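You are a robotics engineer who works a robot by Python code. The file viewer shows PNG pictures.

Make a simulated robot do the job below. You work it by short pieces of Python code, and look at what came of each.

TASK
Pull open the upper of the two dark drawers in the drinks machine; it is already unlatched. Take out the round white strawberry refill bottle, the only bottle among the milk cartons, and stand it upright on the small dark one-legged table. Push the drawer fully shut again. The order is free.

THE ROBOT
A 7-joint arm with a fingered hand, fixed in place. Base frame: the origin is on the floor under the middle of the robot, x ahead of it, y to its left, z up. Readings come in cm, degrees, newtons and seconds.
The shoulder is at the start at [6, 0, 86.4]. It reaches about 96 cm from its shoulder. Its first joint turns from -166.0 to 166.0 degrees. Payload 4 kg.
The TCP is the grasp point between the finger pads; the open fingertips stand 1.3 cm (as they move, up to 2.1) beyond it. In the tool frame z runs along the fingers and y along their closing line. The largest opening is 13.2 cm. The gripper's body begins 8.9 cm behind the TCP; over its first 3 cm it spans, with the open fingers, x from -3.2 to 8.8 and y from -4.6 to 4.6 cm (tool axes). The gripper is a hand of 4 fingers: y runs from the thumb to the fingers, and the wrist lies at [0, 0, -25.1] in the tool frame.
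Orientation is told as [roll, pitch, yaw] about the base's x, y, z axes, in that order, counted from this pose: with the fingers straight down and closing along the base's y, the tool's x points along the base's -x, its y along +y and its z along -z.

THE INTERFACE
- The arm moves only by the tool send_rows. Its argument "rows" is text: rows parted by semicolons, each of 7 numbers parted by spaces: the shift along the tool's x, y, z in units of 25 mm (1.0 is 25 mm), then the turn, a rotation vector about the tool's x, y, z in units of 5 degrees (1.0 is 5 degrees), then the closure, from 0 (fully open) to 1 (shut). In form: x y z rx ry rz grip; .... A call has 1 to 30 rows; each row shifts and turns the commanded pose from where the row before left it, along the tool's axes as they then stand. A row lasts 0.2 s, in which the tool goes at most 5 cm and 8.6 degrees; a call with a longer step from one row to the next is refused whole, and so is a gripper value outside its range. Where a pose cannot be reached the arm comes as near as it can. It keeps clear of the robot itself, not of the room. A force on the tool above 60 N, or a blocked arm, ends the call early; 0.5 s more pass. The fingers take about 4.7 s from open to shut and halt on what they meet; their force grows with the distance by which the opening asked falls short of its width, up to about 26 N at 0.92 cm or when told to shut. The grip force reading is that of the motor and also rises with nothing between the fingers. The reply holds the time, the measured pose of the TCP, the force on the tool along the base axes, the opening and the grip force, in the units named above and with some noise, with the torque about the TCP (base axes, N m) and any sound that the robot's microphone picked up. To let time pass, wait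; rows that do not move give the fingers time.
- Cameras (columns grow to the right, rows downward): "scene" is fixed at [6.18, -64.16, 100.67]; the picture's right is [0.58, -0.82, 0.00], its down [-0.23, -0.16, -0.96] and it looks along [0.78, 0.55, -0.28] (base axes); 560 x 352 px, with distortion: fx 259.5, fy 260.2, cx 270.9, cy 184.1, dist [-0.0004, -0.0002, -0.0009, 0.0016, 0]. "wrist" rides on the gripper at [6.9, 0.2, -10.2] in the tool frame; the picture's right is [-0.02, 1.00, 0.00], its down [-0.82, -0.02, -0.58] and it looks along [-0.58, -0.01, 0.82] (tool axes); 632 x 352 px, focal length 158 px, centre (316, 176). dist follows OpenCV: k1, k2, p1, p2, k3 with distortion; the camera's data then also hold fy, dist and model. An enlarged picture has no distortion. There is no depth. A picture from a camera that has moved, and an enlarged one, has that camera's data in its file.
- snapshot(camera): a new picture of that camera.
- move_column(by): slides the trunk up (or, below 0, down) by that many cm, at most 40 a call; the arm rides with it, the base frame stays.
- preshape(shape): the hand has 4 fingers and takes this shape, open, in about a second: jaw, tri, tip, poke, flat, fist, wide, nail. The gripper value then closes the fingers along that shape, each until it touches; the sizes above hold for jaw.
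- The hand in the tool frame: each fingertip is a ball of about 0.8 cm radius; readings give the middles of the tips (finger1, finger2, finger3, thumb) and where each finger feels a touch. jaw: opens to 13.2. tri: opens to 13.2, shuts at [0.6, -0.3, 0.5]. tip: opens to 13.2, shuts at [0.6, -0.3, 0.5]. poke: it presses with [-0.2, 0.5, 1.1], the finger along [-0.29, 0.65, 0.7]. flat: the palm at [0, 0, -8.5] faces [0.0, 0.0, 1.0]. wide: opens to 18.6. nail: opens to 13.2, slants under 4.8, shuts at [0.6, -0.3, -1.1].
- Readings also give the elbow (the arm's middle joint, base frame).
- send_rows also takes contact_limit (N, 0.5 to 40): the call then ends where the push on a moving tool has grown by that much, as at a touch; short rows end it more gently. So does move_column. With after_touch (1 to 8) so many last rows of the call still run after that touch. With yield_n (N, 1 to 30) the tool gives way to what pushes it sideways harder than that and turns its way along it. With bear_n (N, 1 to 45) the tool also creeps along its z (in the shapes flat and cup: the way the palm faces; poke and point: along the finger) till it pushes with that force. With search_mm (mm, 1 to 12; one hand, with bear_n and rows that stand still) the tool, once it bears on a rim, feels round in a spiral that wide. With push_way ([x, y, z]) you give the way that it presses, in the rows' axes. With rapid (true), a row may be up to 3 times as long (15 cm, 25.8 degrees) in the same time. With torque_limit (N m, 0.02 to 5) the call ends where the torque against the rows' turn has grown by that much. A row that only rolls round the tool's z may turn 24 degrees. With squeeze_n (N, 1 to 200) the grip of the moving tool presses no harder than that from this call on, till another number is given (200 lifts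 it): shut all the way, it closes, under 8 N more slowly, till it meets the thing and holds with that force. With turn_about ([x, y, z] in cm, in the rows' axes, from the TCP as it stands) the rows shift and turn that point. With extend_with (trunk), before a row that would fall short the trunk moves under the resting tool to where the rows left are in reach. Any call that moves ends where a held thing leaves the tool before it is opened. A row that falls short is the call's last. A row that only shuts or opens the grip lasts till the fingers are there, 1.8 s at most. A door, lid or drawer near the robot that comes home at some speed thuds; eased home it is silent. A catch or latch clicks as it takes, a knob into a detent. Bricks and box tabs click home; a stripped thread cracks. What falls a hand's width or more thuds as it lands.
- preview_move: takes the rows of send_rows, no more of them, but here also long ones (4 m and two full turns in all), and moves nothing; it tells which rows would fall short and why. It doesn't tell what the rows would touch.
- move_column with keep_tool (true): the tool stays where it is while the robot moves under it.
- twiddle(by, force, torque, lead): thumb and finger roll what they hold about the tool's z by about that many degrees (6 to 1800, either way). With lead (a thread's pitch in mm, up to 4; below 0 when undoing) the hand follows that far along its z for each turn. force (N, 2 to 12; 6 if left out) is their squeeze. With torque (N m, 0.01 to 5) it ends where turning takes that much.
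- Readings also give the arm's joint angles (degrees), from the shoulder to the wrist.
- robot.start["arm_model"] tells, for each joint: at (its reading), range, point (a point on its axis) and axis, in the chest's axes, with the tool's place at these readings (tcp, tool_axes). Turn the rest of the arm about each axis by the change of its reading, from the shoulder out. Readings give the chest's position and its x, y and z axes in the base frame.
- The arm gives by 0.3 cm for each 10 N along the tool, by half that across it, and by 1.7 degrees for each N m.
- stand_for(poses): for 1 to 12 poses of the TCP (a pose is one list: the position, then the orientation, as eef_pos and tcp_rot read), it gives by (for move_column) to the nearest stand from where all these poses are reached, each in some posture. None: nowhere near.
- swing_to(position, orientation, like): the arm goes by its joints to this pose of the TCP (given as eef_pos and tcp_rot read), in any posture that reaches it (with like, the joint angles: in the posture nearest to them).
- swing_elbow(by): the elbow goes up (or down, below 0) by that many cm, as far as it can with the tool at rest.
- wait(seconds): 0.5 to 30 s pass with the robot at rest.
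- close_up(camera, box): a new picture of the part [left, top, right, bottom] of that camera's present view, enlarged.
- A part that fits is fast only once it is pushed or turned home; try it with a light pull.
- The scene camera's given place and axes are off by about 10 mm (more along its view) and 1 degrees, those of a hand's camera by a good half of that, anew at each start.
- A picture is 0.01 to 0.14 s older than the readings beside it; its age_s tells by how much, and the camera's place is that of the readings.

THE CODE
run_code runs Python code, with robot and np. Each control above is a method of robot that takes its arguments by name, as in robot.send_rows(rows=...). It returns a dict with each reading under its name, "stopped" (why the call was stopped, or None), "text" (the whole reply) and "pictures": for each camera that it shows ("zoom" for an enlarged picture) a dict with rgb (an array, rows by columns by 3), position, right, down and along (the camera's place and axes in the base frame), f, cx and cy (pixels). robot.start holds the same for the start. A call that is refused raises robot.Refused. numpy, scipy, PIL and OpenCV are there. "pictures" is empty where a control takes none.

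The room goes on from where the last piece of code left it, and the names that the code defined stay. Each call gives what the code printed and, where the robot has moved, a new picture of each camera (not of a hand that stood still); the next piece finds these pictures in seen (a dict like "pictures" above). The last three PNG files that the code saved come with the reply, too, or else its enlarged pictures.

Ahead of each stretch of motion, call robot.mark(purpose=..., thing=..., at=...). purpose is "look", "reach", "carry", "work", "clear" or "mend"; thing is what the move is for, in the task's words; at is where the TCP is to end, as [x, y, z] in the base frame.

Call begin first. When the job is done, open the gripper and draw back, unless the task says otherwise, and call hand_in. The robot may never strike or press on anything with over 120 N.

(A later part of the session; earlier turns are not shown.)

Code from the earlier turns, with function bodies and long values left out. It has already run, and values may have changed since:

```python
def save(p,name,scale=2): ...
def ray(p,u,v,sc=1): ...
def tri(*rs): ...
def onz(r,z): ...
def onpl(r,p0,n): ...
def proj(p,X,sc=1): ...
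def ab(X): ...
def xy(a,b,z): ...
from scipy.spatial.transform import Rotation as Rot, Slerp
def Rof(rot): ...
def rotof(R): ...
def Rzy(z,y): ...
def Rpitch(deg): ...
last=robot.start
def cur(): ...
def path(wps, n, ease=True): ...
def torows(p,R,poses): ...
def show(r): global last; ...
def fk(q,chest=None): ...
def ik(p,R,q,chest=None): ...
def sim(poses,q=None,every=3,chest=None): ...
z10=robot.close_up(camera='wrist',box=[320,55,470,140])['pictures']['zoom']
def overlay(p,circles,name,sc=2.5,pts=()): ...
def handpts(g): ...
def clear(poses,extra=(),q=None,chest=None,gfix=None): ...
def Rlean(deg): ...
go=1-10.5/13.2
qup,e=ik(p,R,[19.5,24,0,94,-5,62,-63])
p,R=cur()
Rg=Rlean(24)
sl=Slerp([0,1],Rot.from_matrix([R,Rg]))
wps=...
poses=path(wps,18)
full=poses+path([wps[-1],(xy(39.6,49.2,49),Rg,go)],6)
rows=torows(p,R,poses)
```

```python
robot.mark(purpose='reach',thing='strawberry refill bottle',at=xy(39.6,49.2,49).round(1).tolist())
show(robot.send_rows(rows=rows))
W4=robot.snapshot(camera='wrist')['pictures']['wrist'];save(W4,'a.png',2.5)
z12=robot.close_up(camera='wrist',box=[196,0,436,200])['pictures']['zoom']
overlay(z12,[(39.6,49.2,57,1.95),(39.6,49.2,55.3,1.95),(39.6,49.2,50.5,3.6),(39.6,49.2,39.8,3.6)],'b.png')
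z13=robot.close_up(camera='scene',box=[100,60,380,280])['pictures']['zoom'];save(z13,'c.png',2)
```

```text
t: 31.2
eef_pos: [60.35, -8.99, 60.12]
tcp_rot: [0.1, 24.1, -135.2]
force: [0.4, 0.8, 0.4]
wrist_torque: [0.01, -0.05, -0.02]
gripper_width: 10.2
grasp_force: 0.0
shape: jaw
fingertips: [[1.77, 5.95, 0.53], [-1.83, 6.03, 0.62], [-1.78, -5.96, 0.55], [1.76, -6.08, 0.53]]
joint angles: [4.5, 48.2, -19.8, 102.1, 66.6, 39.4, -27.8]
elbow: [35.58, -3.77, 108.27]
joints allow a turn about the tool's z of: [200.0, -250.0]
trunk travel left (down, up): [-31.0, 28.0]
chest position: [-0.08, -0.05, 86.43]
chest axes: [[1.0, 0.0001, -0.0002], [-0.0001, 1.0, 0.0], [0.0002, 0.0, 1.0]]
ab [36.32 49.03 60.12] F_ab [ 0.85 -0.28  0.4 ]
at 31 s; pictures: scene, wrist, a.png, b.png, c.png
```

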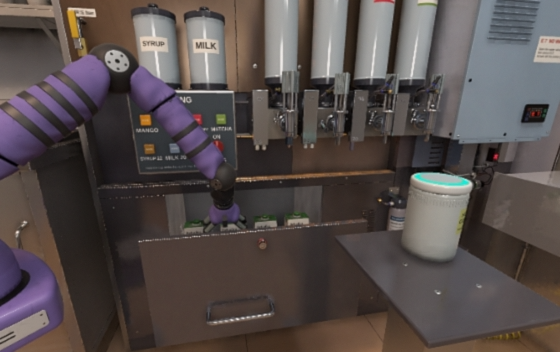

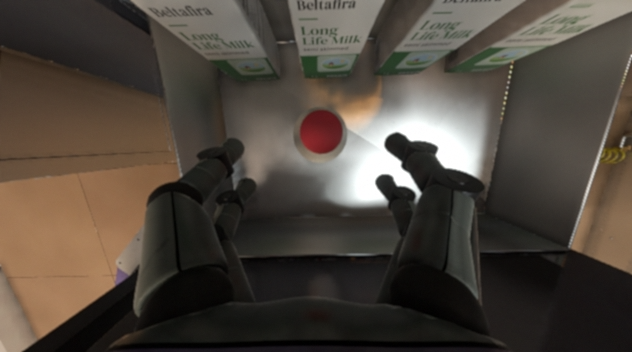

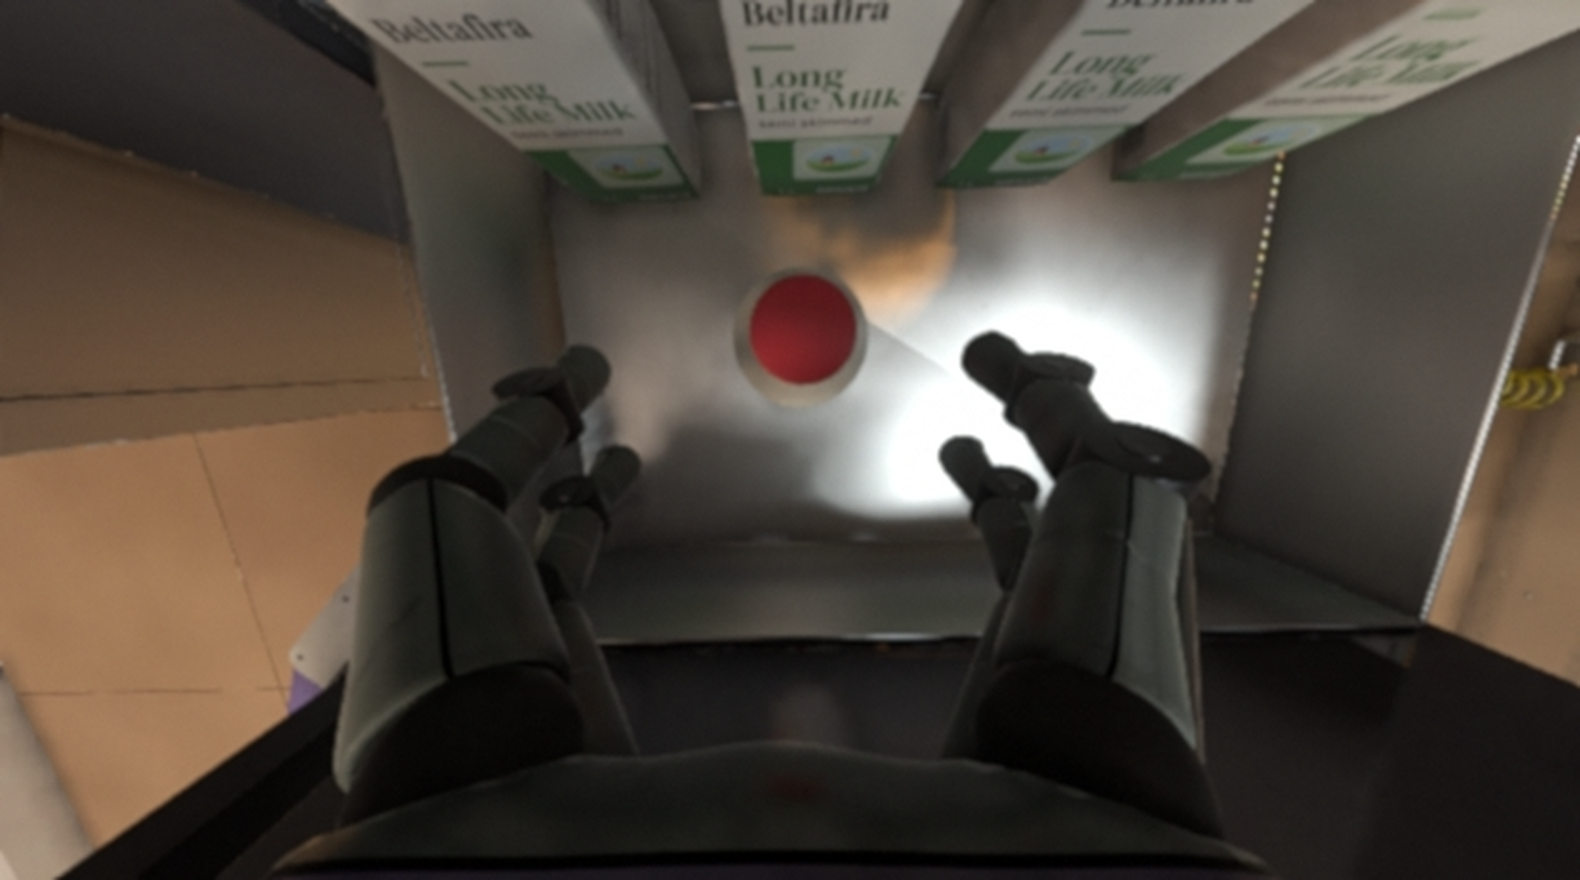

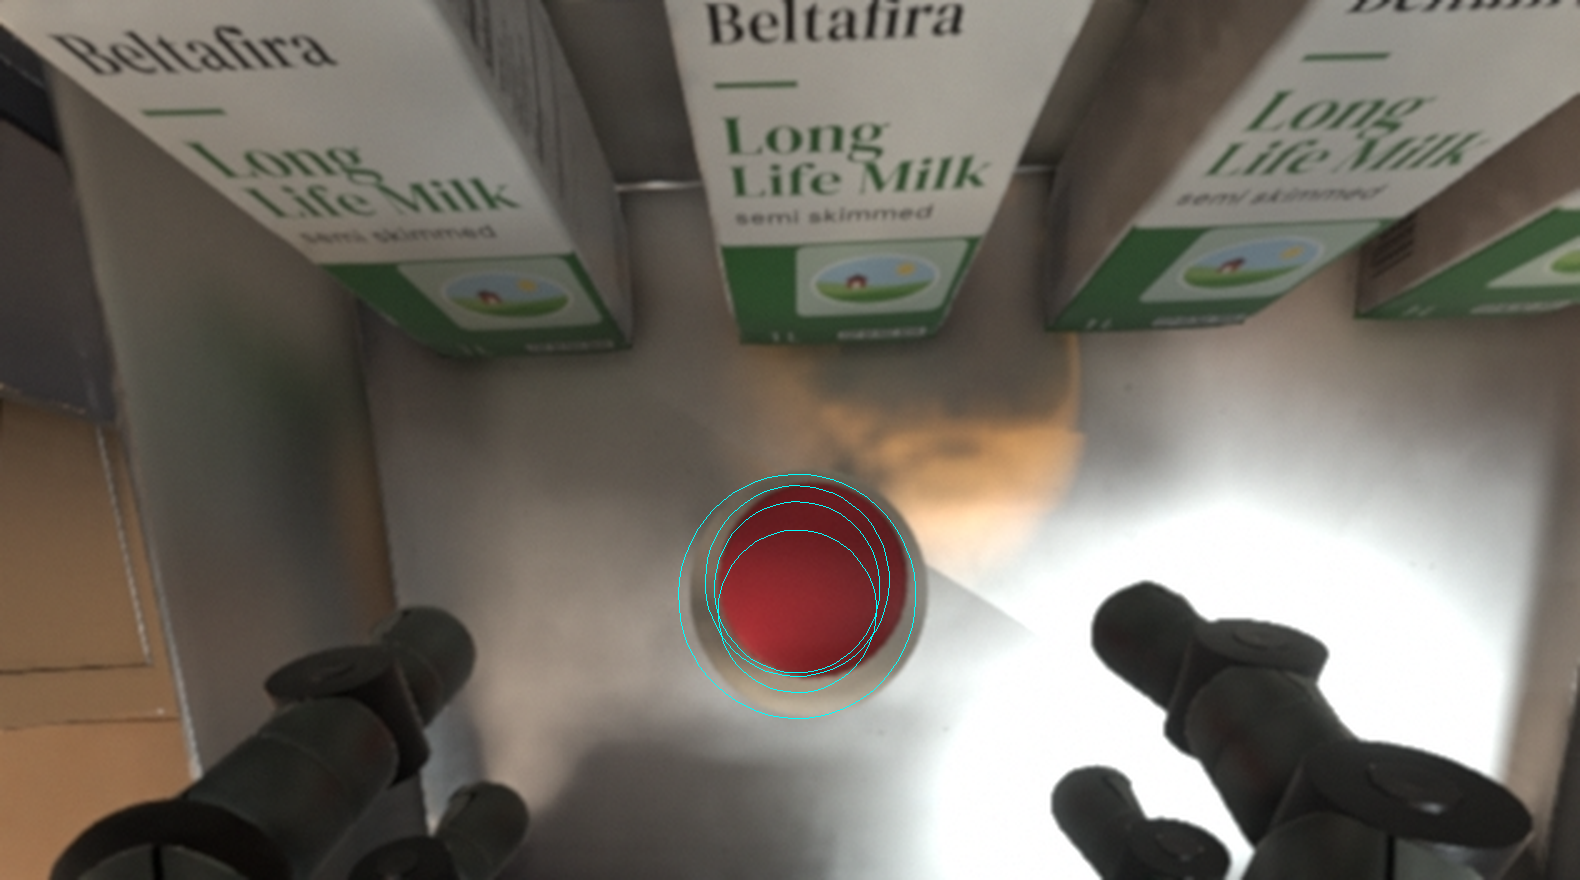

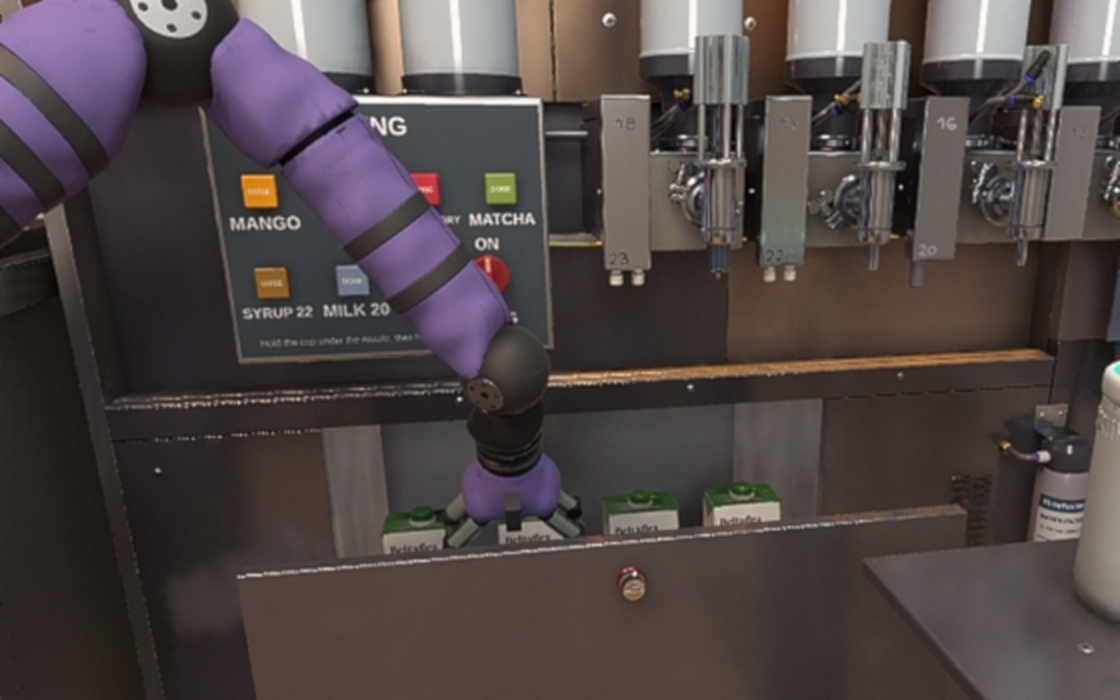

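```python
x,e=tri(ray(z10,569,472,2.5),ray(z12,811,581,2.5));c=ab(x);print(c,e)
x,e=tri(ray(z10,720,223,2.5),ray(z12,741,343,2.5));print('carton foot',ab(x),e)
c2=ab(onz(ray(z10,569,472,2.5),57))
overlay(z10,[(c2[0],c2[1],57,1.98),(c2[0],c2[1],51,3.55),(c2[0],c2[1],49,3.55),(c2[0],c2[1],39.8,3.55)],'a.png')
```

```text
[39.74 49.39 56.48] [0.13, 0.13]
carton foot [53.23 46.71 33.3 ] [0.07, 0.07]
at 31 s; pictures: a.png
```

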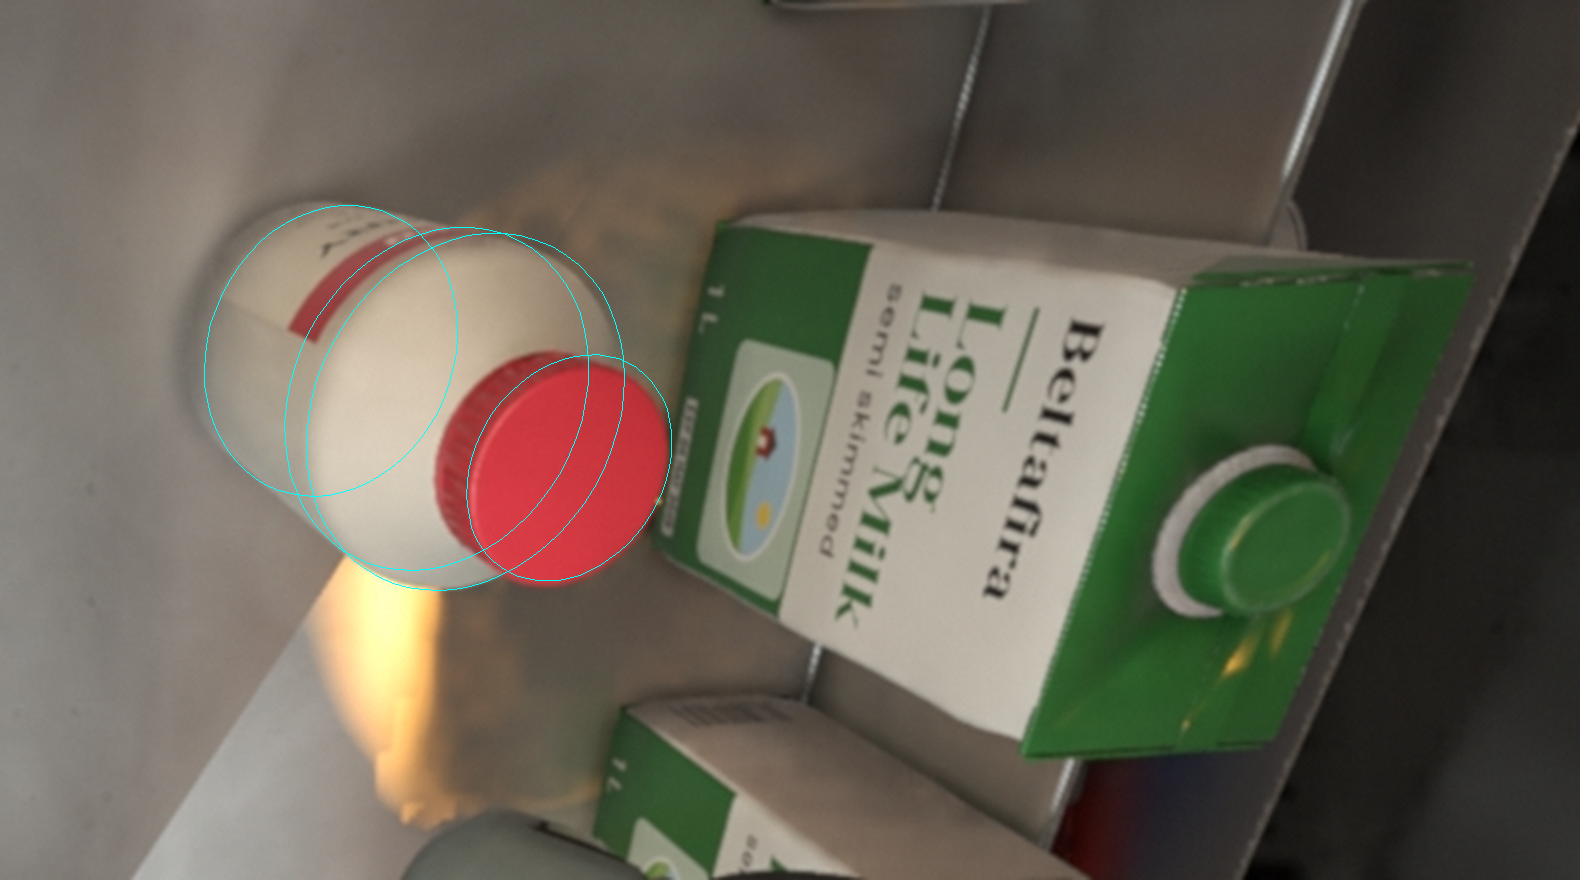

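```python
p,R=cur()
Gb=xy(39.3,49.5,49.5)
robot.mark(purpose='reach',thing='strawberry refill bottle',at=Gb.round(1).tolist())
poses=path([(p,R,go),(xy(38.2,49.5,54.5),Rg,go),(Gb,Rg,.3)],9)
show(robot.send_rows(rows=torows(p,R,poses),contact_limit=5))
W5=robot.snapshot(camera='wrist')['pictures']['wrist']
overlay(W5,[(39.6,49.5,57,1.98),(39.6,49.5,50.5,3.55)],'a.png')
```

```text
t: 36.2
eef_pos: [62.83, -7.12, 49.39]
tcp_rot: [0.1, 24.1, -135.2]
force: [-0.1, -0.2, 0.8]
wrist_torque: [-0.04, 0.01, -0.02]
gripper_width: 9.11
grasp_force: 0.2
shape: jaw
fingertips: [[1.85, 5.35, 0.52], [-1.85, 5.4, 0.48], [-1.79, -5.39, 0.6], [1.79, -5.4, 0.42]]
joint angles: [6.5, 62.5, -13.7, 93.7, 75.1, 33.3, -34.4]
elbow: [39.88, -4.97, 100.15]
joints allow a turn about the tool's z of: [200.0, -240.0]
trunk travel left (down, up): [-31.0, 28.0]
chest position: [0.05, 0.03, 86.38]
chest axes: [[1.0, 0.0001, -0.0002], [-0.0001, 1.0, 0.0], [0.0002, 0.0, 1.0]]
ab [39.39 49.46 49.39] F_ab [-0.21  0.07  0.8 ]
at 36 s; pictures: scene, wrist, a.png
```

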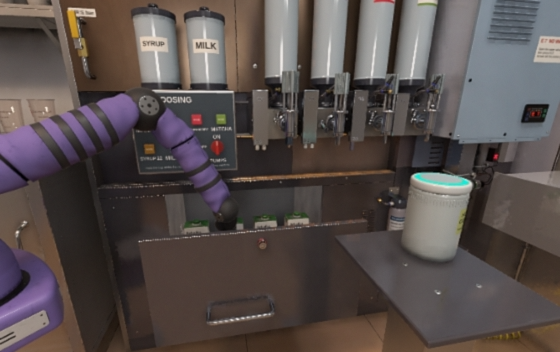

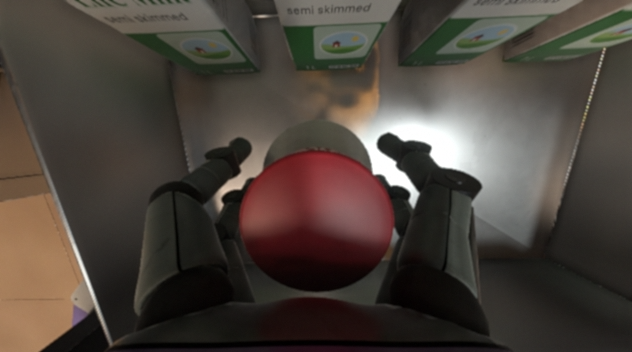

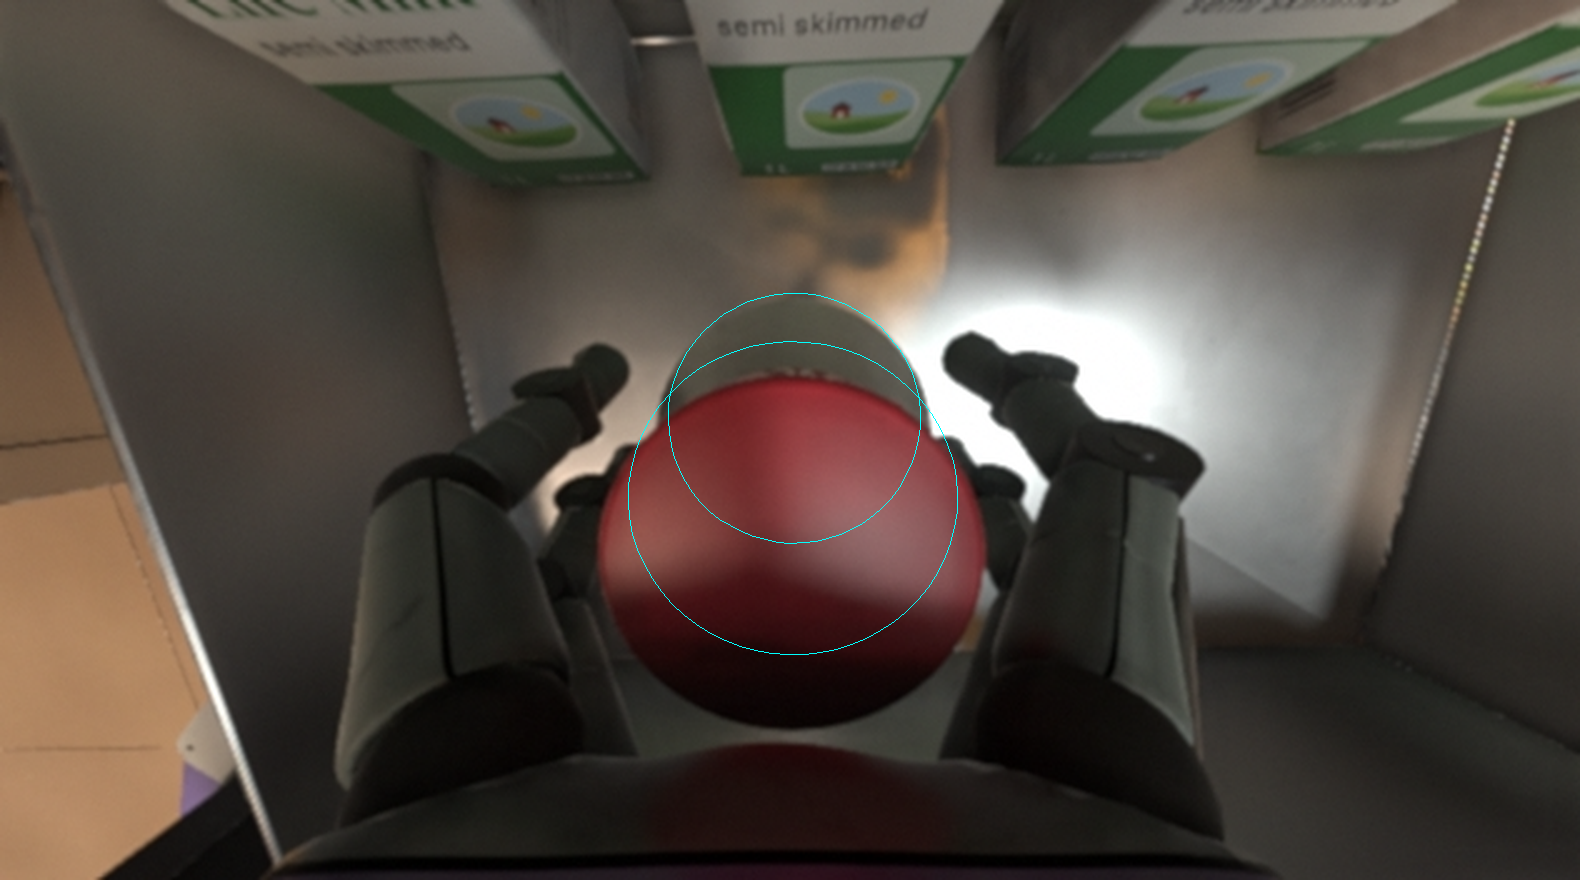

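```python
show(robot.send_rows(rows='0 0 0 0 0 0 1',squeeze_n=20))
W6=robot.snapshot(camera='wrist')['pictures']['wrist'];save(W6,'a.png',2.5)
```

```text
t: 39.4
eef_pos: [62.84, -7.12, 49.35]
tcp_rot: [0.0, 24.0, -135.1]
force: [0.1, 0.5, -1.5]
mean force: [0.13, -0.06, 0.09]
wrist_torque: [-0.03, 0.02, 0.0]
gripper_width: 5.11
grasp_force: 19.7
shape: jaw
fingertips: [[1.78, 3.55, 0.38], [-1.77, 3.72, 0.52], [-1.76, -3.37, 0.5], [1.92, -3.04, 0.56]]
touch: [[1.58, 3.04, 0.26], [-1.64, 3.11, 0.49], [-1.84, -2.87, 0.53], [1.63, -2.58, 0.45]]
joint angles: [6.4, 62.5, -13.8, 93.7, 75.0, 33.2, -34.2]
elbow: [40.2, -4.73, 100.28]
joints allow a turn about the tool's z of: [200.0, -240.0]
trunk travel left (down, up): [-31.0, 28.0]
chest position: [0.07, 0.03, 86.37]
chest axes: [[1.0, 0.0001, -0.0005], [-0.0001, 1.0, 0.0], [0.0005, 0.0, 1.0]]
ab [39.4  49.47 49.35] F_ab [ 0.42 -0.28 -1.5 ]
at 39 s; pictures: scene, wrist, a.png
```

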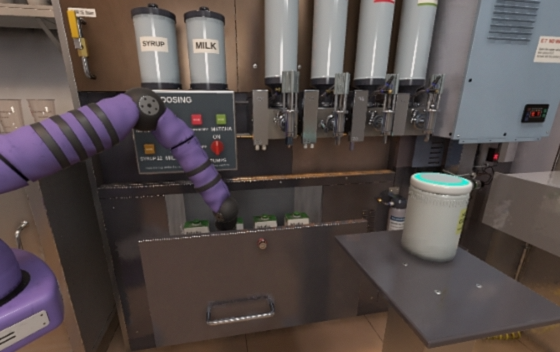

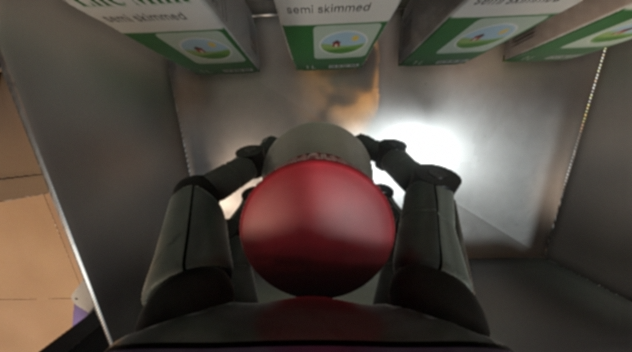

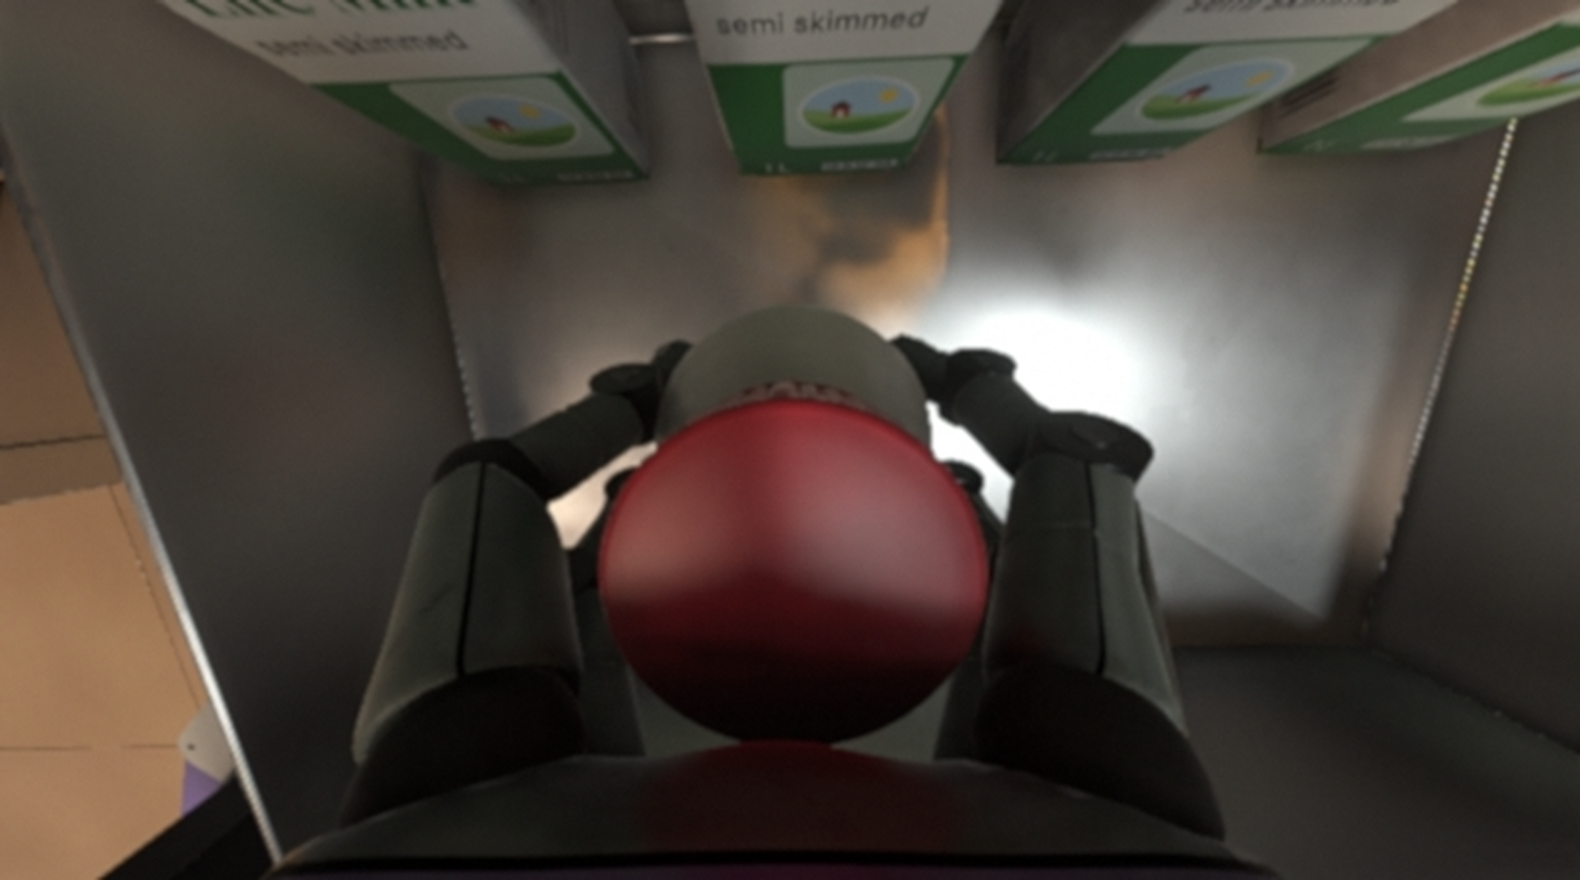

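```python
for n,a,b in [('f4',(1357,318),(1259,154)),('f3',(1047,330),(999,163)),('f1',(631,348),(649,180))]:
    x,e=tri(ray(z12,*a,2.5),ray(W5,*b,2.5));print(n,ab(x),e)
p,R=cur();Rg=R.copy()
held=[(Rg.T@np.array([0,0,dz]),3.4) for dz in (-9,-6,-3,0,3)]
lift=path([(p,R,1),(xy(38.4,49.7,54),Rg,1),(xy(34,51.5,63.5),Rg,1),(xy(28.8,52.5,73),Rg,1)],14)
q=sim(lift,every=5);clear(lift,held,gfix=.6)
ch=np.array(last['chest position'])
for dz in (5,10,16): clear([(xy(28.8,52.5,73+dz),Rg,.6)],held,q=q,chest=ch+[0,0,dz])
def yawR(R,d): return Rot.from_euler('z',d,degrees=True).as_matrix()@R
carry=path([(xy(28.8,52.5,89),Rg,1),(xy(12,60,90.5),yawR(Rg,-35),1),(xy(-5,70,90.5),yawR(Rg,-72),1),(xy(-12,79,88.5),yawR(Rg,-90),1)],22)
sim(carry,q,chest=ch+[0,0,16],every=5);clear(carry,held,q=q,chest=ch+[0,0,16],gfix=.6)
```

```text
f4 [51.62 74.23 37.95] [0.11, 0.11]
f3 [51.54 60.6  38.03] [0.08, 0.08]
f1 [51.2  42.06 38.31] [0.12, 0.12]
0 tcp [39. 49. 50.] q [  6.  62. -14.  94.  75.  33. -34.] el [ 25.  32. 101.] wr [29. 49. 73.] 0.0
5 tcp [36. 51. 59.] q [  5.  50. -21.  99.  66.  41. -27.] el [ 23.  29. 107.] wr [26. 51. 82.] 0.0
10 tcp [30. 52. 70.] q [  6.  39. -28. 100.  55.  52. -21.] el [ 19.  26. 113.] wr [20. 52. 93.] 0.0
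13 tcp [29. 53. 73.] q [  7.  36. -30.  99.  52.  55. -20.] el [ 18.  25. 114.] wr [19. 52. 96.] 0.0
{'panel': (2.6, 8, 'h10'), 'buttons': (4.3, 10, 'h10'), 'knob': (3.3, 10, 'h10'), 'nozzles': (4.9, 10, 'h10'), 'tanks': (8.0, 2, 'upper'), 'ledge': (7.7, 3, 'h10'), 'front': (2.0, 7, 'h12'), 'cartons': (6.5, 0, 'h10')}
{'panel': (5.7, 0, 'h10'), 'buttons': (4.7, 0, 'h10'), 'knob': (3.7, 0, 'h10'), 'nozzles': (5.9, 0, 'h10'), 'front': (3.4, 0, 'held')}
{'panel': (5.7, 0, 'h10'), 'buttons': (4.7, 0, 'h10'), 'knob': (4.3, 0, 'held'), 'nozzles': (5.9, 0, 'h10'), 'tanks': (9.8, 0, 'h10'), 'front': (4.3, 0, 'held')}
{'panel': (5.7, 0, 'h10'), 'buttons': (5.4, 0, 'held'), 'knob': (4.2, 0, 'held'), 'nozzles': (5.9, 0, 'h10'), 'tanks': (6.5, 0, 'h10'), 'front': (8.4, 0, 'held')}
0 tcp [28. 53. 89.] q [  7.  36. -30.  99.  52.  55. -20.] el [ 18.  25. 130.] wr [ 18.  52. 112.] 0.0
5 tcp [19. 57. 90.] q [ 13.  35. -36. 101.  56.  53. -13.] el [ 15.  26. 131.] wr [  9.  53. 113.] 0.0
10 tcp [ 7. 63. 90.] q [ 21.  40. -42.  96.  60.  53.  -0.] el [ 12.  29. 129.] wr [ -1.  55. 113.] 0.0
15 tcp [-5. 70. 90.] q [ 30.  50. -48.  80.  63.  55.  22.] el [  9.  34. 124.] wr [ -8.  60. 113.] 0.0
20 tcp [-12.  79.  89.] q [ 41.  67. -52.  49.  62.  61.  51.] el [  4.  39. 115.] wr [-12.  68. 112.] 0.0
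21 tcp [-12.  79.  88.] q [ 42.  68. -52.  47.  62.  61.  53.] el [  3.  39. 114.] wr [-12.  69. 111.] 0.0
{'panel': (6.2, 0, 'h10'), 'buttons': (5.9, 0, 'held'), 'knob': (4.7, 0, 'held'), 'nozzles': (6.2, 0, 'h10'), 'tanks': (6.9, 0, 'h10'), 'front': (7.0, 3, 'held'), 'table': (1.9, 21, 'held'), 'jar': (1.3, 21, 'h2')}
at 39 s; pictures: none, as the robot has not moved
```

```python
robot.mark(purpose='carry',thing='strawberry refill bottle',at=xy(-12.5,78.5,85.2).round(1).tolist())
lift=path([(p,R,1),(xy(38.6,49.7,54),Rg,1),(xy(34.3,51.5,63.5),Rg,1),(xy(28.8,52.5,73),Rg,1)],14)
r=robot.send_rows(rows=torows(p,R,lift));show(r)
if not r['stopped'] and r['gripper_width']>4.5 and len(r.get('touch',[]))>=3:
    show(robot.move_column(by=16))
z14=robot.close_up(camera='scene',box=[160,60,320,220])['pictures']['zoom']
c=ab(last['eef_pos'])
overlay(z14,[(c[0]+.2,c[1],c[2]-11,3.3),(c[0]+.2,c[1],c[2]+8.4,1.9)],'a.png')
```

```text
t: 42.7
eef_pos: [57.57, -16.79, 73.11]
tcp_rot: [-0.2, 24.1, -135.2]
force: [0.6, 0.3, -4.9]
wrist_torque: [-0.01, -0.01, -0.01]
gripper_width: 5.11
grasp_force: 19.4
shape: jaw
fingertips: [[1.78, 3.55, 0.38], [-1.77, 3.72, 0.52], [-1.76, -3.37, 0.5], [1.92, -3.04, 0.56]]
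touch: [[1.61, 3.09, 0.32], [-1.66, 3.19, 0.45], [-1.71, -2.96, 0.49], [1.71, -2.58, 0.43]]
joint angles: [6.6, 36.5, -30.7, 98.7, 52.6, 55.9, -19.8]
elbow: [30.1, -4.74, 114.03]
joints allow a turn about the tool's z of: [200.0, -240.0]
trunk travel left (down, up): [-31.0, 28.0]
chest position: [0.07, 0.02, 86.39]
chest axes: [[1.0, 0.0001, -0.0005], [-0.0001, 1.0, 0.0001], [0.0005, -0.0001, 1.0]]
ab [28.84 52.58 73.11] F_ab [ 0.64  0.21 -4.9 ]
t: 45.2
eef_pos: [57.57, -16.93, 89.14]
tcp_rot: [-0.2, 24.2, -135.2]
force: [0.4, -0.4, -5.4]
wrist_torque: [0.01, 0.0, -0.01]
gripper_width: 5.11
grasp_force: 20.4
shape: jaw
fingertips: [[1.78, 3.55, 0.38], [-1.77, 3.72, 0.52], [-1.76, -3.37, 0.5], [1.78, -3.01, 0.51]]
touch: [[1.58, 3.13, 0.31], [-1.69, 3.2, 0.43], [-1.79, -2.88, 0.41], [1.68, -2.58, 0.46]]
joint angles: [6.3, 36.8, -31.4, 98.7, 53.1, 56.2, -20.2]
elbow: [30.32, -4.6, 130.15]
trunk travel left (down, up): [-47.0, 12.0]
chest position: [0.02, 0.03, 102.38]
chest axes: [[1.0, 0.0001, -0.0005], [-0.0001, 1.0, 0.0001], [0.0005, -0.0001, 1.0]]
ab [28.74 52.68 89.14] F_ab [ 0.    0.57 -5.4 ]
at 45 s; pictures: scene, wrist, a.png
```

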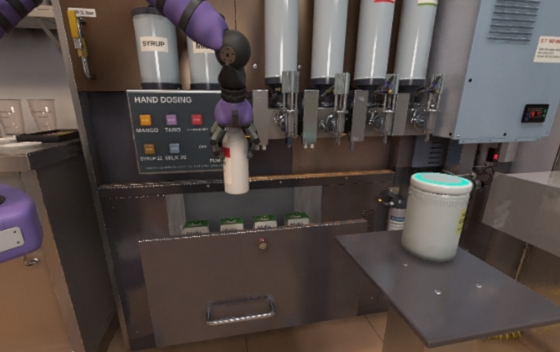

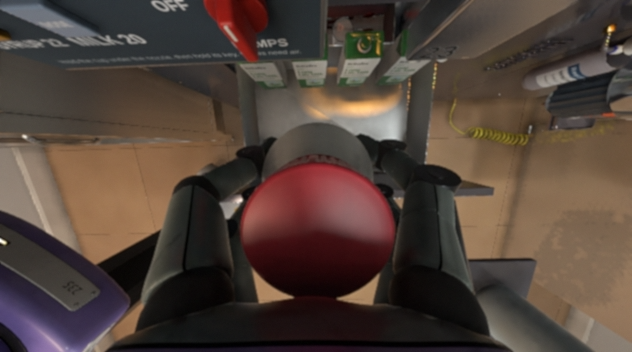

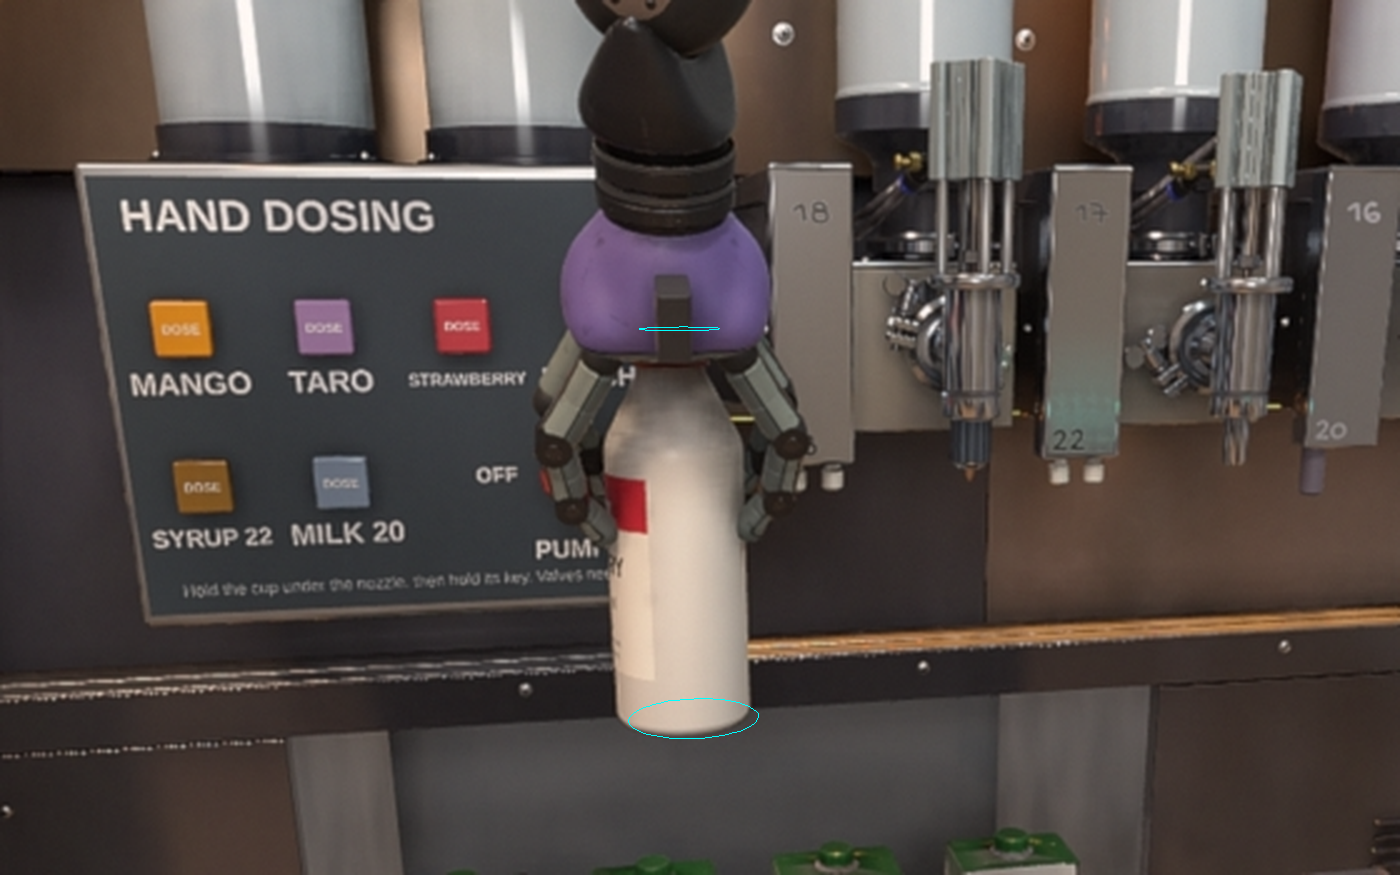

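```python
p,R=cur()
Rt=yawR(Rg,-75)
carry=path([(p,R,1),(xy(12,58,90.5),yawR(Rg,-28),1),(xy(-6,68,90.5),yawR(Rg,-58),1),(xy(-13,78.7,88),Rt,1)],20)
full=carry+[(xy(-13,78.7,84.5),Rt,1)]
sim(full,every=5);clear(full,held,gfix=.35)
t=robot.preview_move(rows=torows(p,R,full))['text'];print(t)
if t.startswith('every'):
    robot.mark(purpose='carry',thing='strawberry refill bottle',at=xy(-13,78.7,85).round(1).tolist())
    show(robot.send_rows(rows=torows(p,R,carry)))
    z15=robot.close_up(camera='scene',box=[300,100,560,352])['pictures']['zoom'];save(z15,'a.png',2.5)
    W7=robot.snapshot(camera='wrist')['pictures']['wrist']
    overlay(W7,[(-13,78.7,74,3.3),(-2.4,86.8,88.6,4.6)],'b.png',pts=[xy(a,b,74) for a in(-20.5,6.8) for b in(72,94)])
```

```text
0 tcp [28. 53. 89.] q [  7.  37. -32.  99.  53.  56. -20.] el [ 18.  25. 130.] wr [ 18.  53. 112.] 0.0
5 tcp [16. 56. 90.] q [ 15.  35. -38. 102.  56.  55. -16.] el [ 14.  26. 131.] wr [  6.  53. 113.] 0.0
10 tcp [ 1. 63. 90.] q [ 28.  42. -43.  93.  61.  58.  -6.] el [ 10.  30. 128.] wr [ -6.  56. 113.] 0.0
15 tcp [-10.  73.  90.] q [ 40.  58. -47.  66.  64.  62.  19.] el [  4.  37. 120.] wr [-14.  64. 113.] 0.0
20 tcp [-13.  79.  84.] q [ 47.  71. -47.  44.  65.  63.  35.] el [  0.  40. 112.] wr [-16.  69. 107.] 0.0
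{'panel': (6.4, 0, 'h10'), 'buttons': (6.1, 0, 'held'), 'knob': (4.9, 0, 'held'), 'nozzles': (6.3, 0, 'h10'), 'tanks': (7.0, 0, 'h10'), 'front': (7.1, 3, 'held'), 'table': (-2.1, 20, 'held'), 'jar': (2.3, 20, 'h2')}
every row is in reach
fingertips at the last pose, as now bent (base frame): [[46.5, -68.9, 84.9], [43.5, -67.4, 83.4], [47.1, -61.2, 83.4], [49.7, -63.2, 84.9]]
t: 49.7
eef_pos: [46.55, -64.97, 88.03]
tcp_rot: [0.4, 23.9, 150.5]
force: [-0.2, 0.1, -4.8]
wrist_torque: [0.05, 0.02, 0.03]
gripper_width: 5.15
grasp_force: 20.5
shape: jaw
fingertips: [[1.78, 3.55, 0.38], [-1.77, 3.72, 0.52], [-1.76, -3.37, 0.5], [1.78, -3.01, 0.51]]
touch: [[1.57, 3.08, 0.28], [-1.67, 3.37, 0.59], [-1.83, -2.85, 0.54], [1.7, -2.63, 0.4]]
joint angles: [47.9, 68.9, -46.6, 41.0, 62.1, 65.6, 37.4]
elbow: [27.74, -28.11, 113.56]
joints allow a turn about the tool's z of: [130.0, -220.0]
trunk travel left (down, up): [-47.0, 12.0]
chest position: [0.03, -0.01, 102.36]
chest axes: [[1.0, 0.0001, -0.0005], [-0.0001, 1.0, 0.0005], [0.0005, -0.0005, 1.0]]
ab [-13.02  78.86  88.03] F_ab [-0.07 -0.21 -4.8 ]
at 50 s; pictures: scene, wrist, a.png, b.png
```

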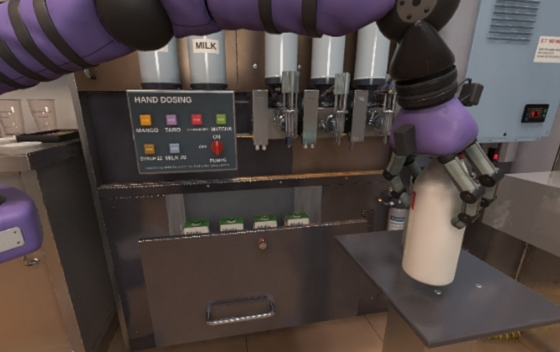

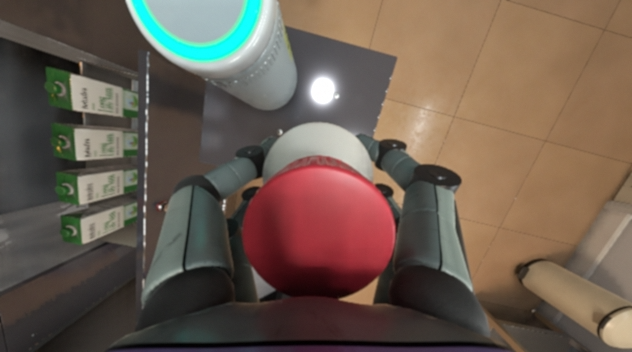

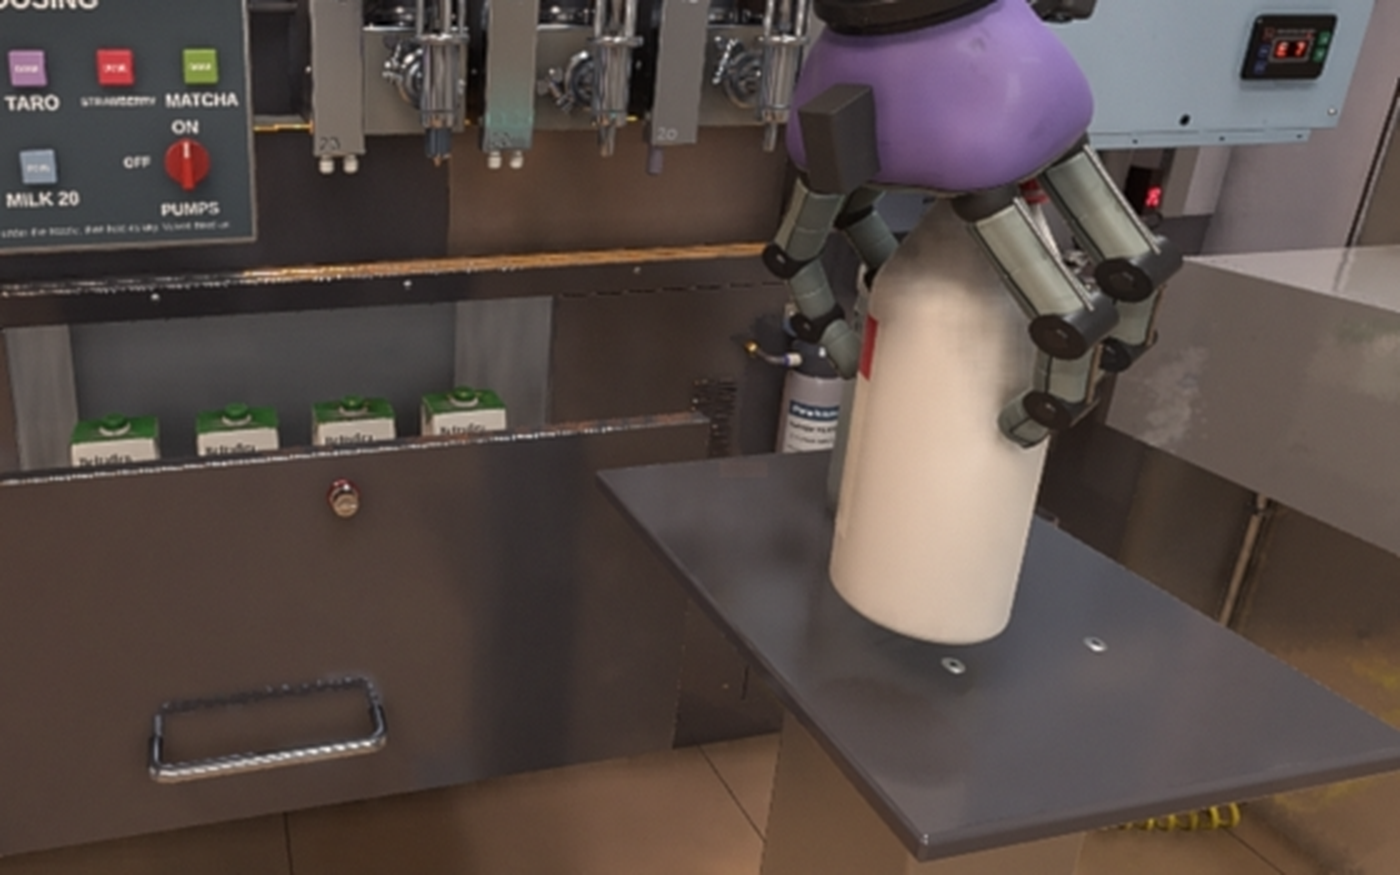

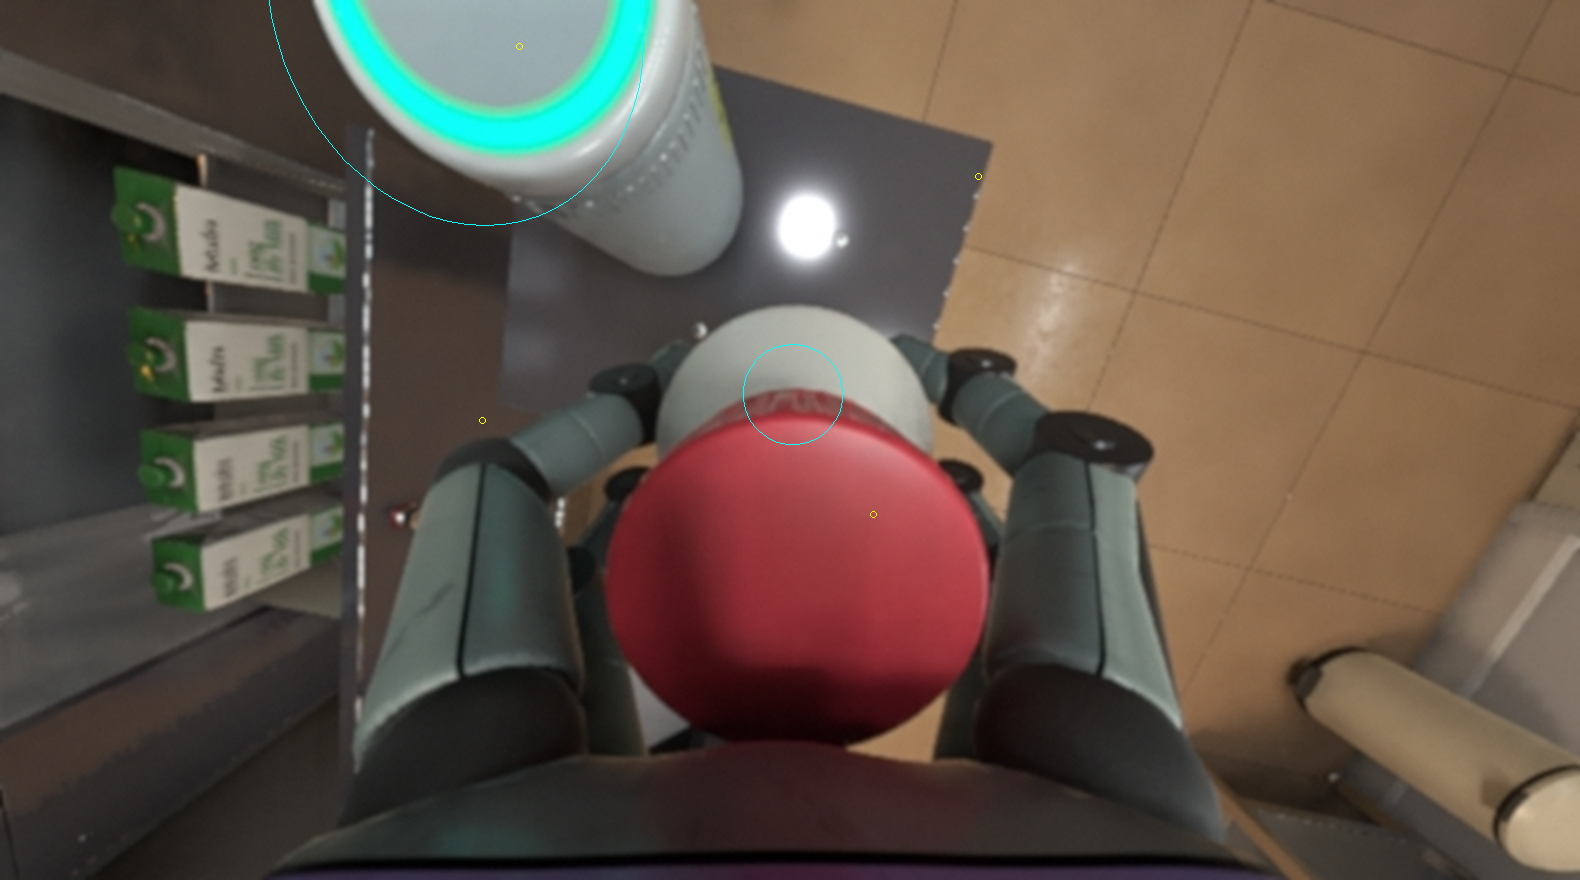

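```python
p,R=cur()
robot.mark(purpose='carry',thing='strawberry refill bottle',at=xy(-13.2,79.8,84.7).round(1).tolist())
poses=path([(p,R,1),(xy(-13.2,79.8,86.3),Rt,1)],3,ease=False)+[(xy(-13.2,79.8,z),Rt,1) for z in np.arange(86.05,82.9,-.25)]
show(robot.send_rows(rows=torows(p,R,poses),contact_limit=4.5))
z15=robot.close_up(camera='scene',box=[300,100,560,352])['pictures']['zoom'];save(z15,'a.png',2.5)
```

```text
t: 52.8
eef_pos: [47.17, -65.86, 84.82]
tcp_rot: [-0.3, 24.0, 149.7]
force: [-0.6, -0.4, -3.5]
wrist_torque: [0.0, 0.02, 0.0]
gripper_width: 5.15
grasp_force: 20.3
shape: jaw
fingertips: [[1.78, 3.55, 0.38], [-1.77, 3.72, 0.52], [-1.76, -3.37, 0.5], [1.78, -3.01, 0.51]]
touch: [[1.65, 3.14, 0.26], [-1.71, 3.33, 0.59], [-1.78, -2.87, 0.56], [1.64, -2.64, 0.4]]
joint angles: [50.0, 73.2, -45.2, 36.2, 62.4, 64.4, 39.3]
elbow: [27.16, -29.44, 110.56]
joints allow a turn about the tool's z of: [130.0, -220.0]
trunk travel left (down, up): [-47.0, 12.0]
chest position: [0.02, 0.0, 102.36]
chest axes: [[1.0, 0.0001, -0.0004], [-0.0001, 1.0, 0.0004], [0.0004, -0.0004, 1.0]]
stopped in row 12: the force on the tool changed by as much as was asked; the commanded pose now lies on the row's line, as far along as the tool got
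ab [-13.22  79.92  84.82] F_ab [-0.71 -0.14 -3.5 ]
at 53 s; pictures: scene, wrist, a.png
```

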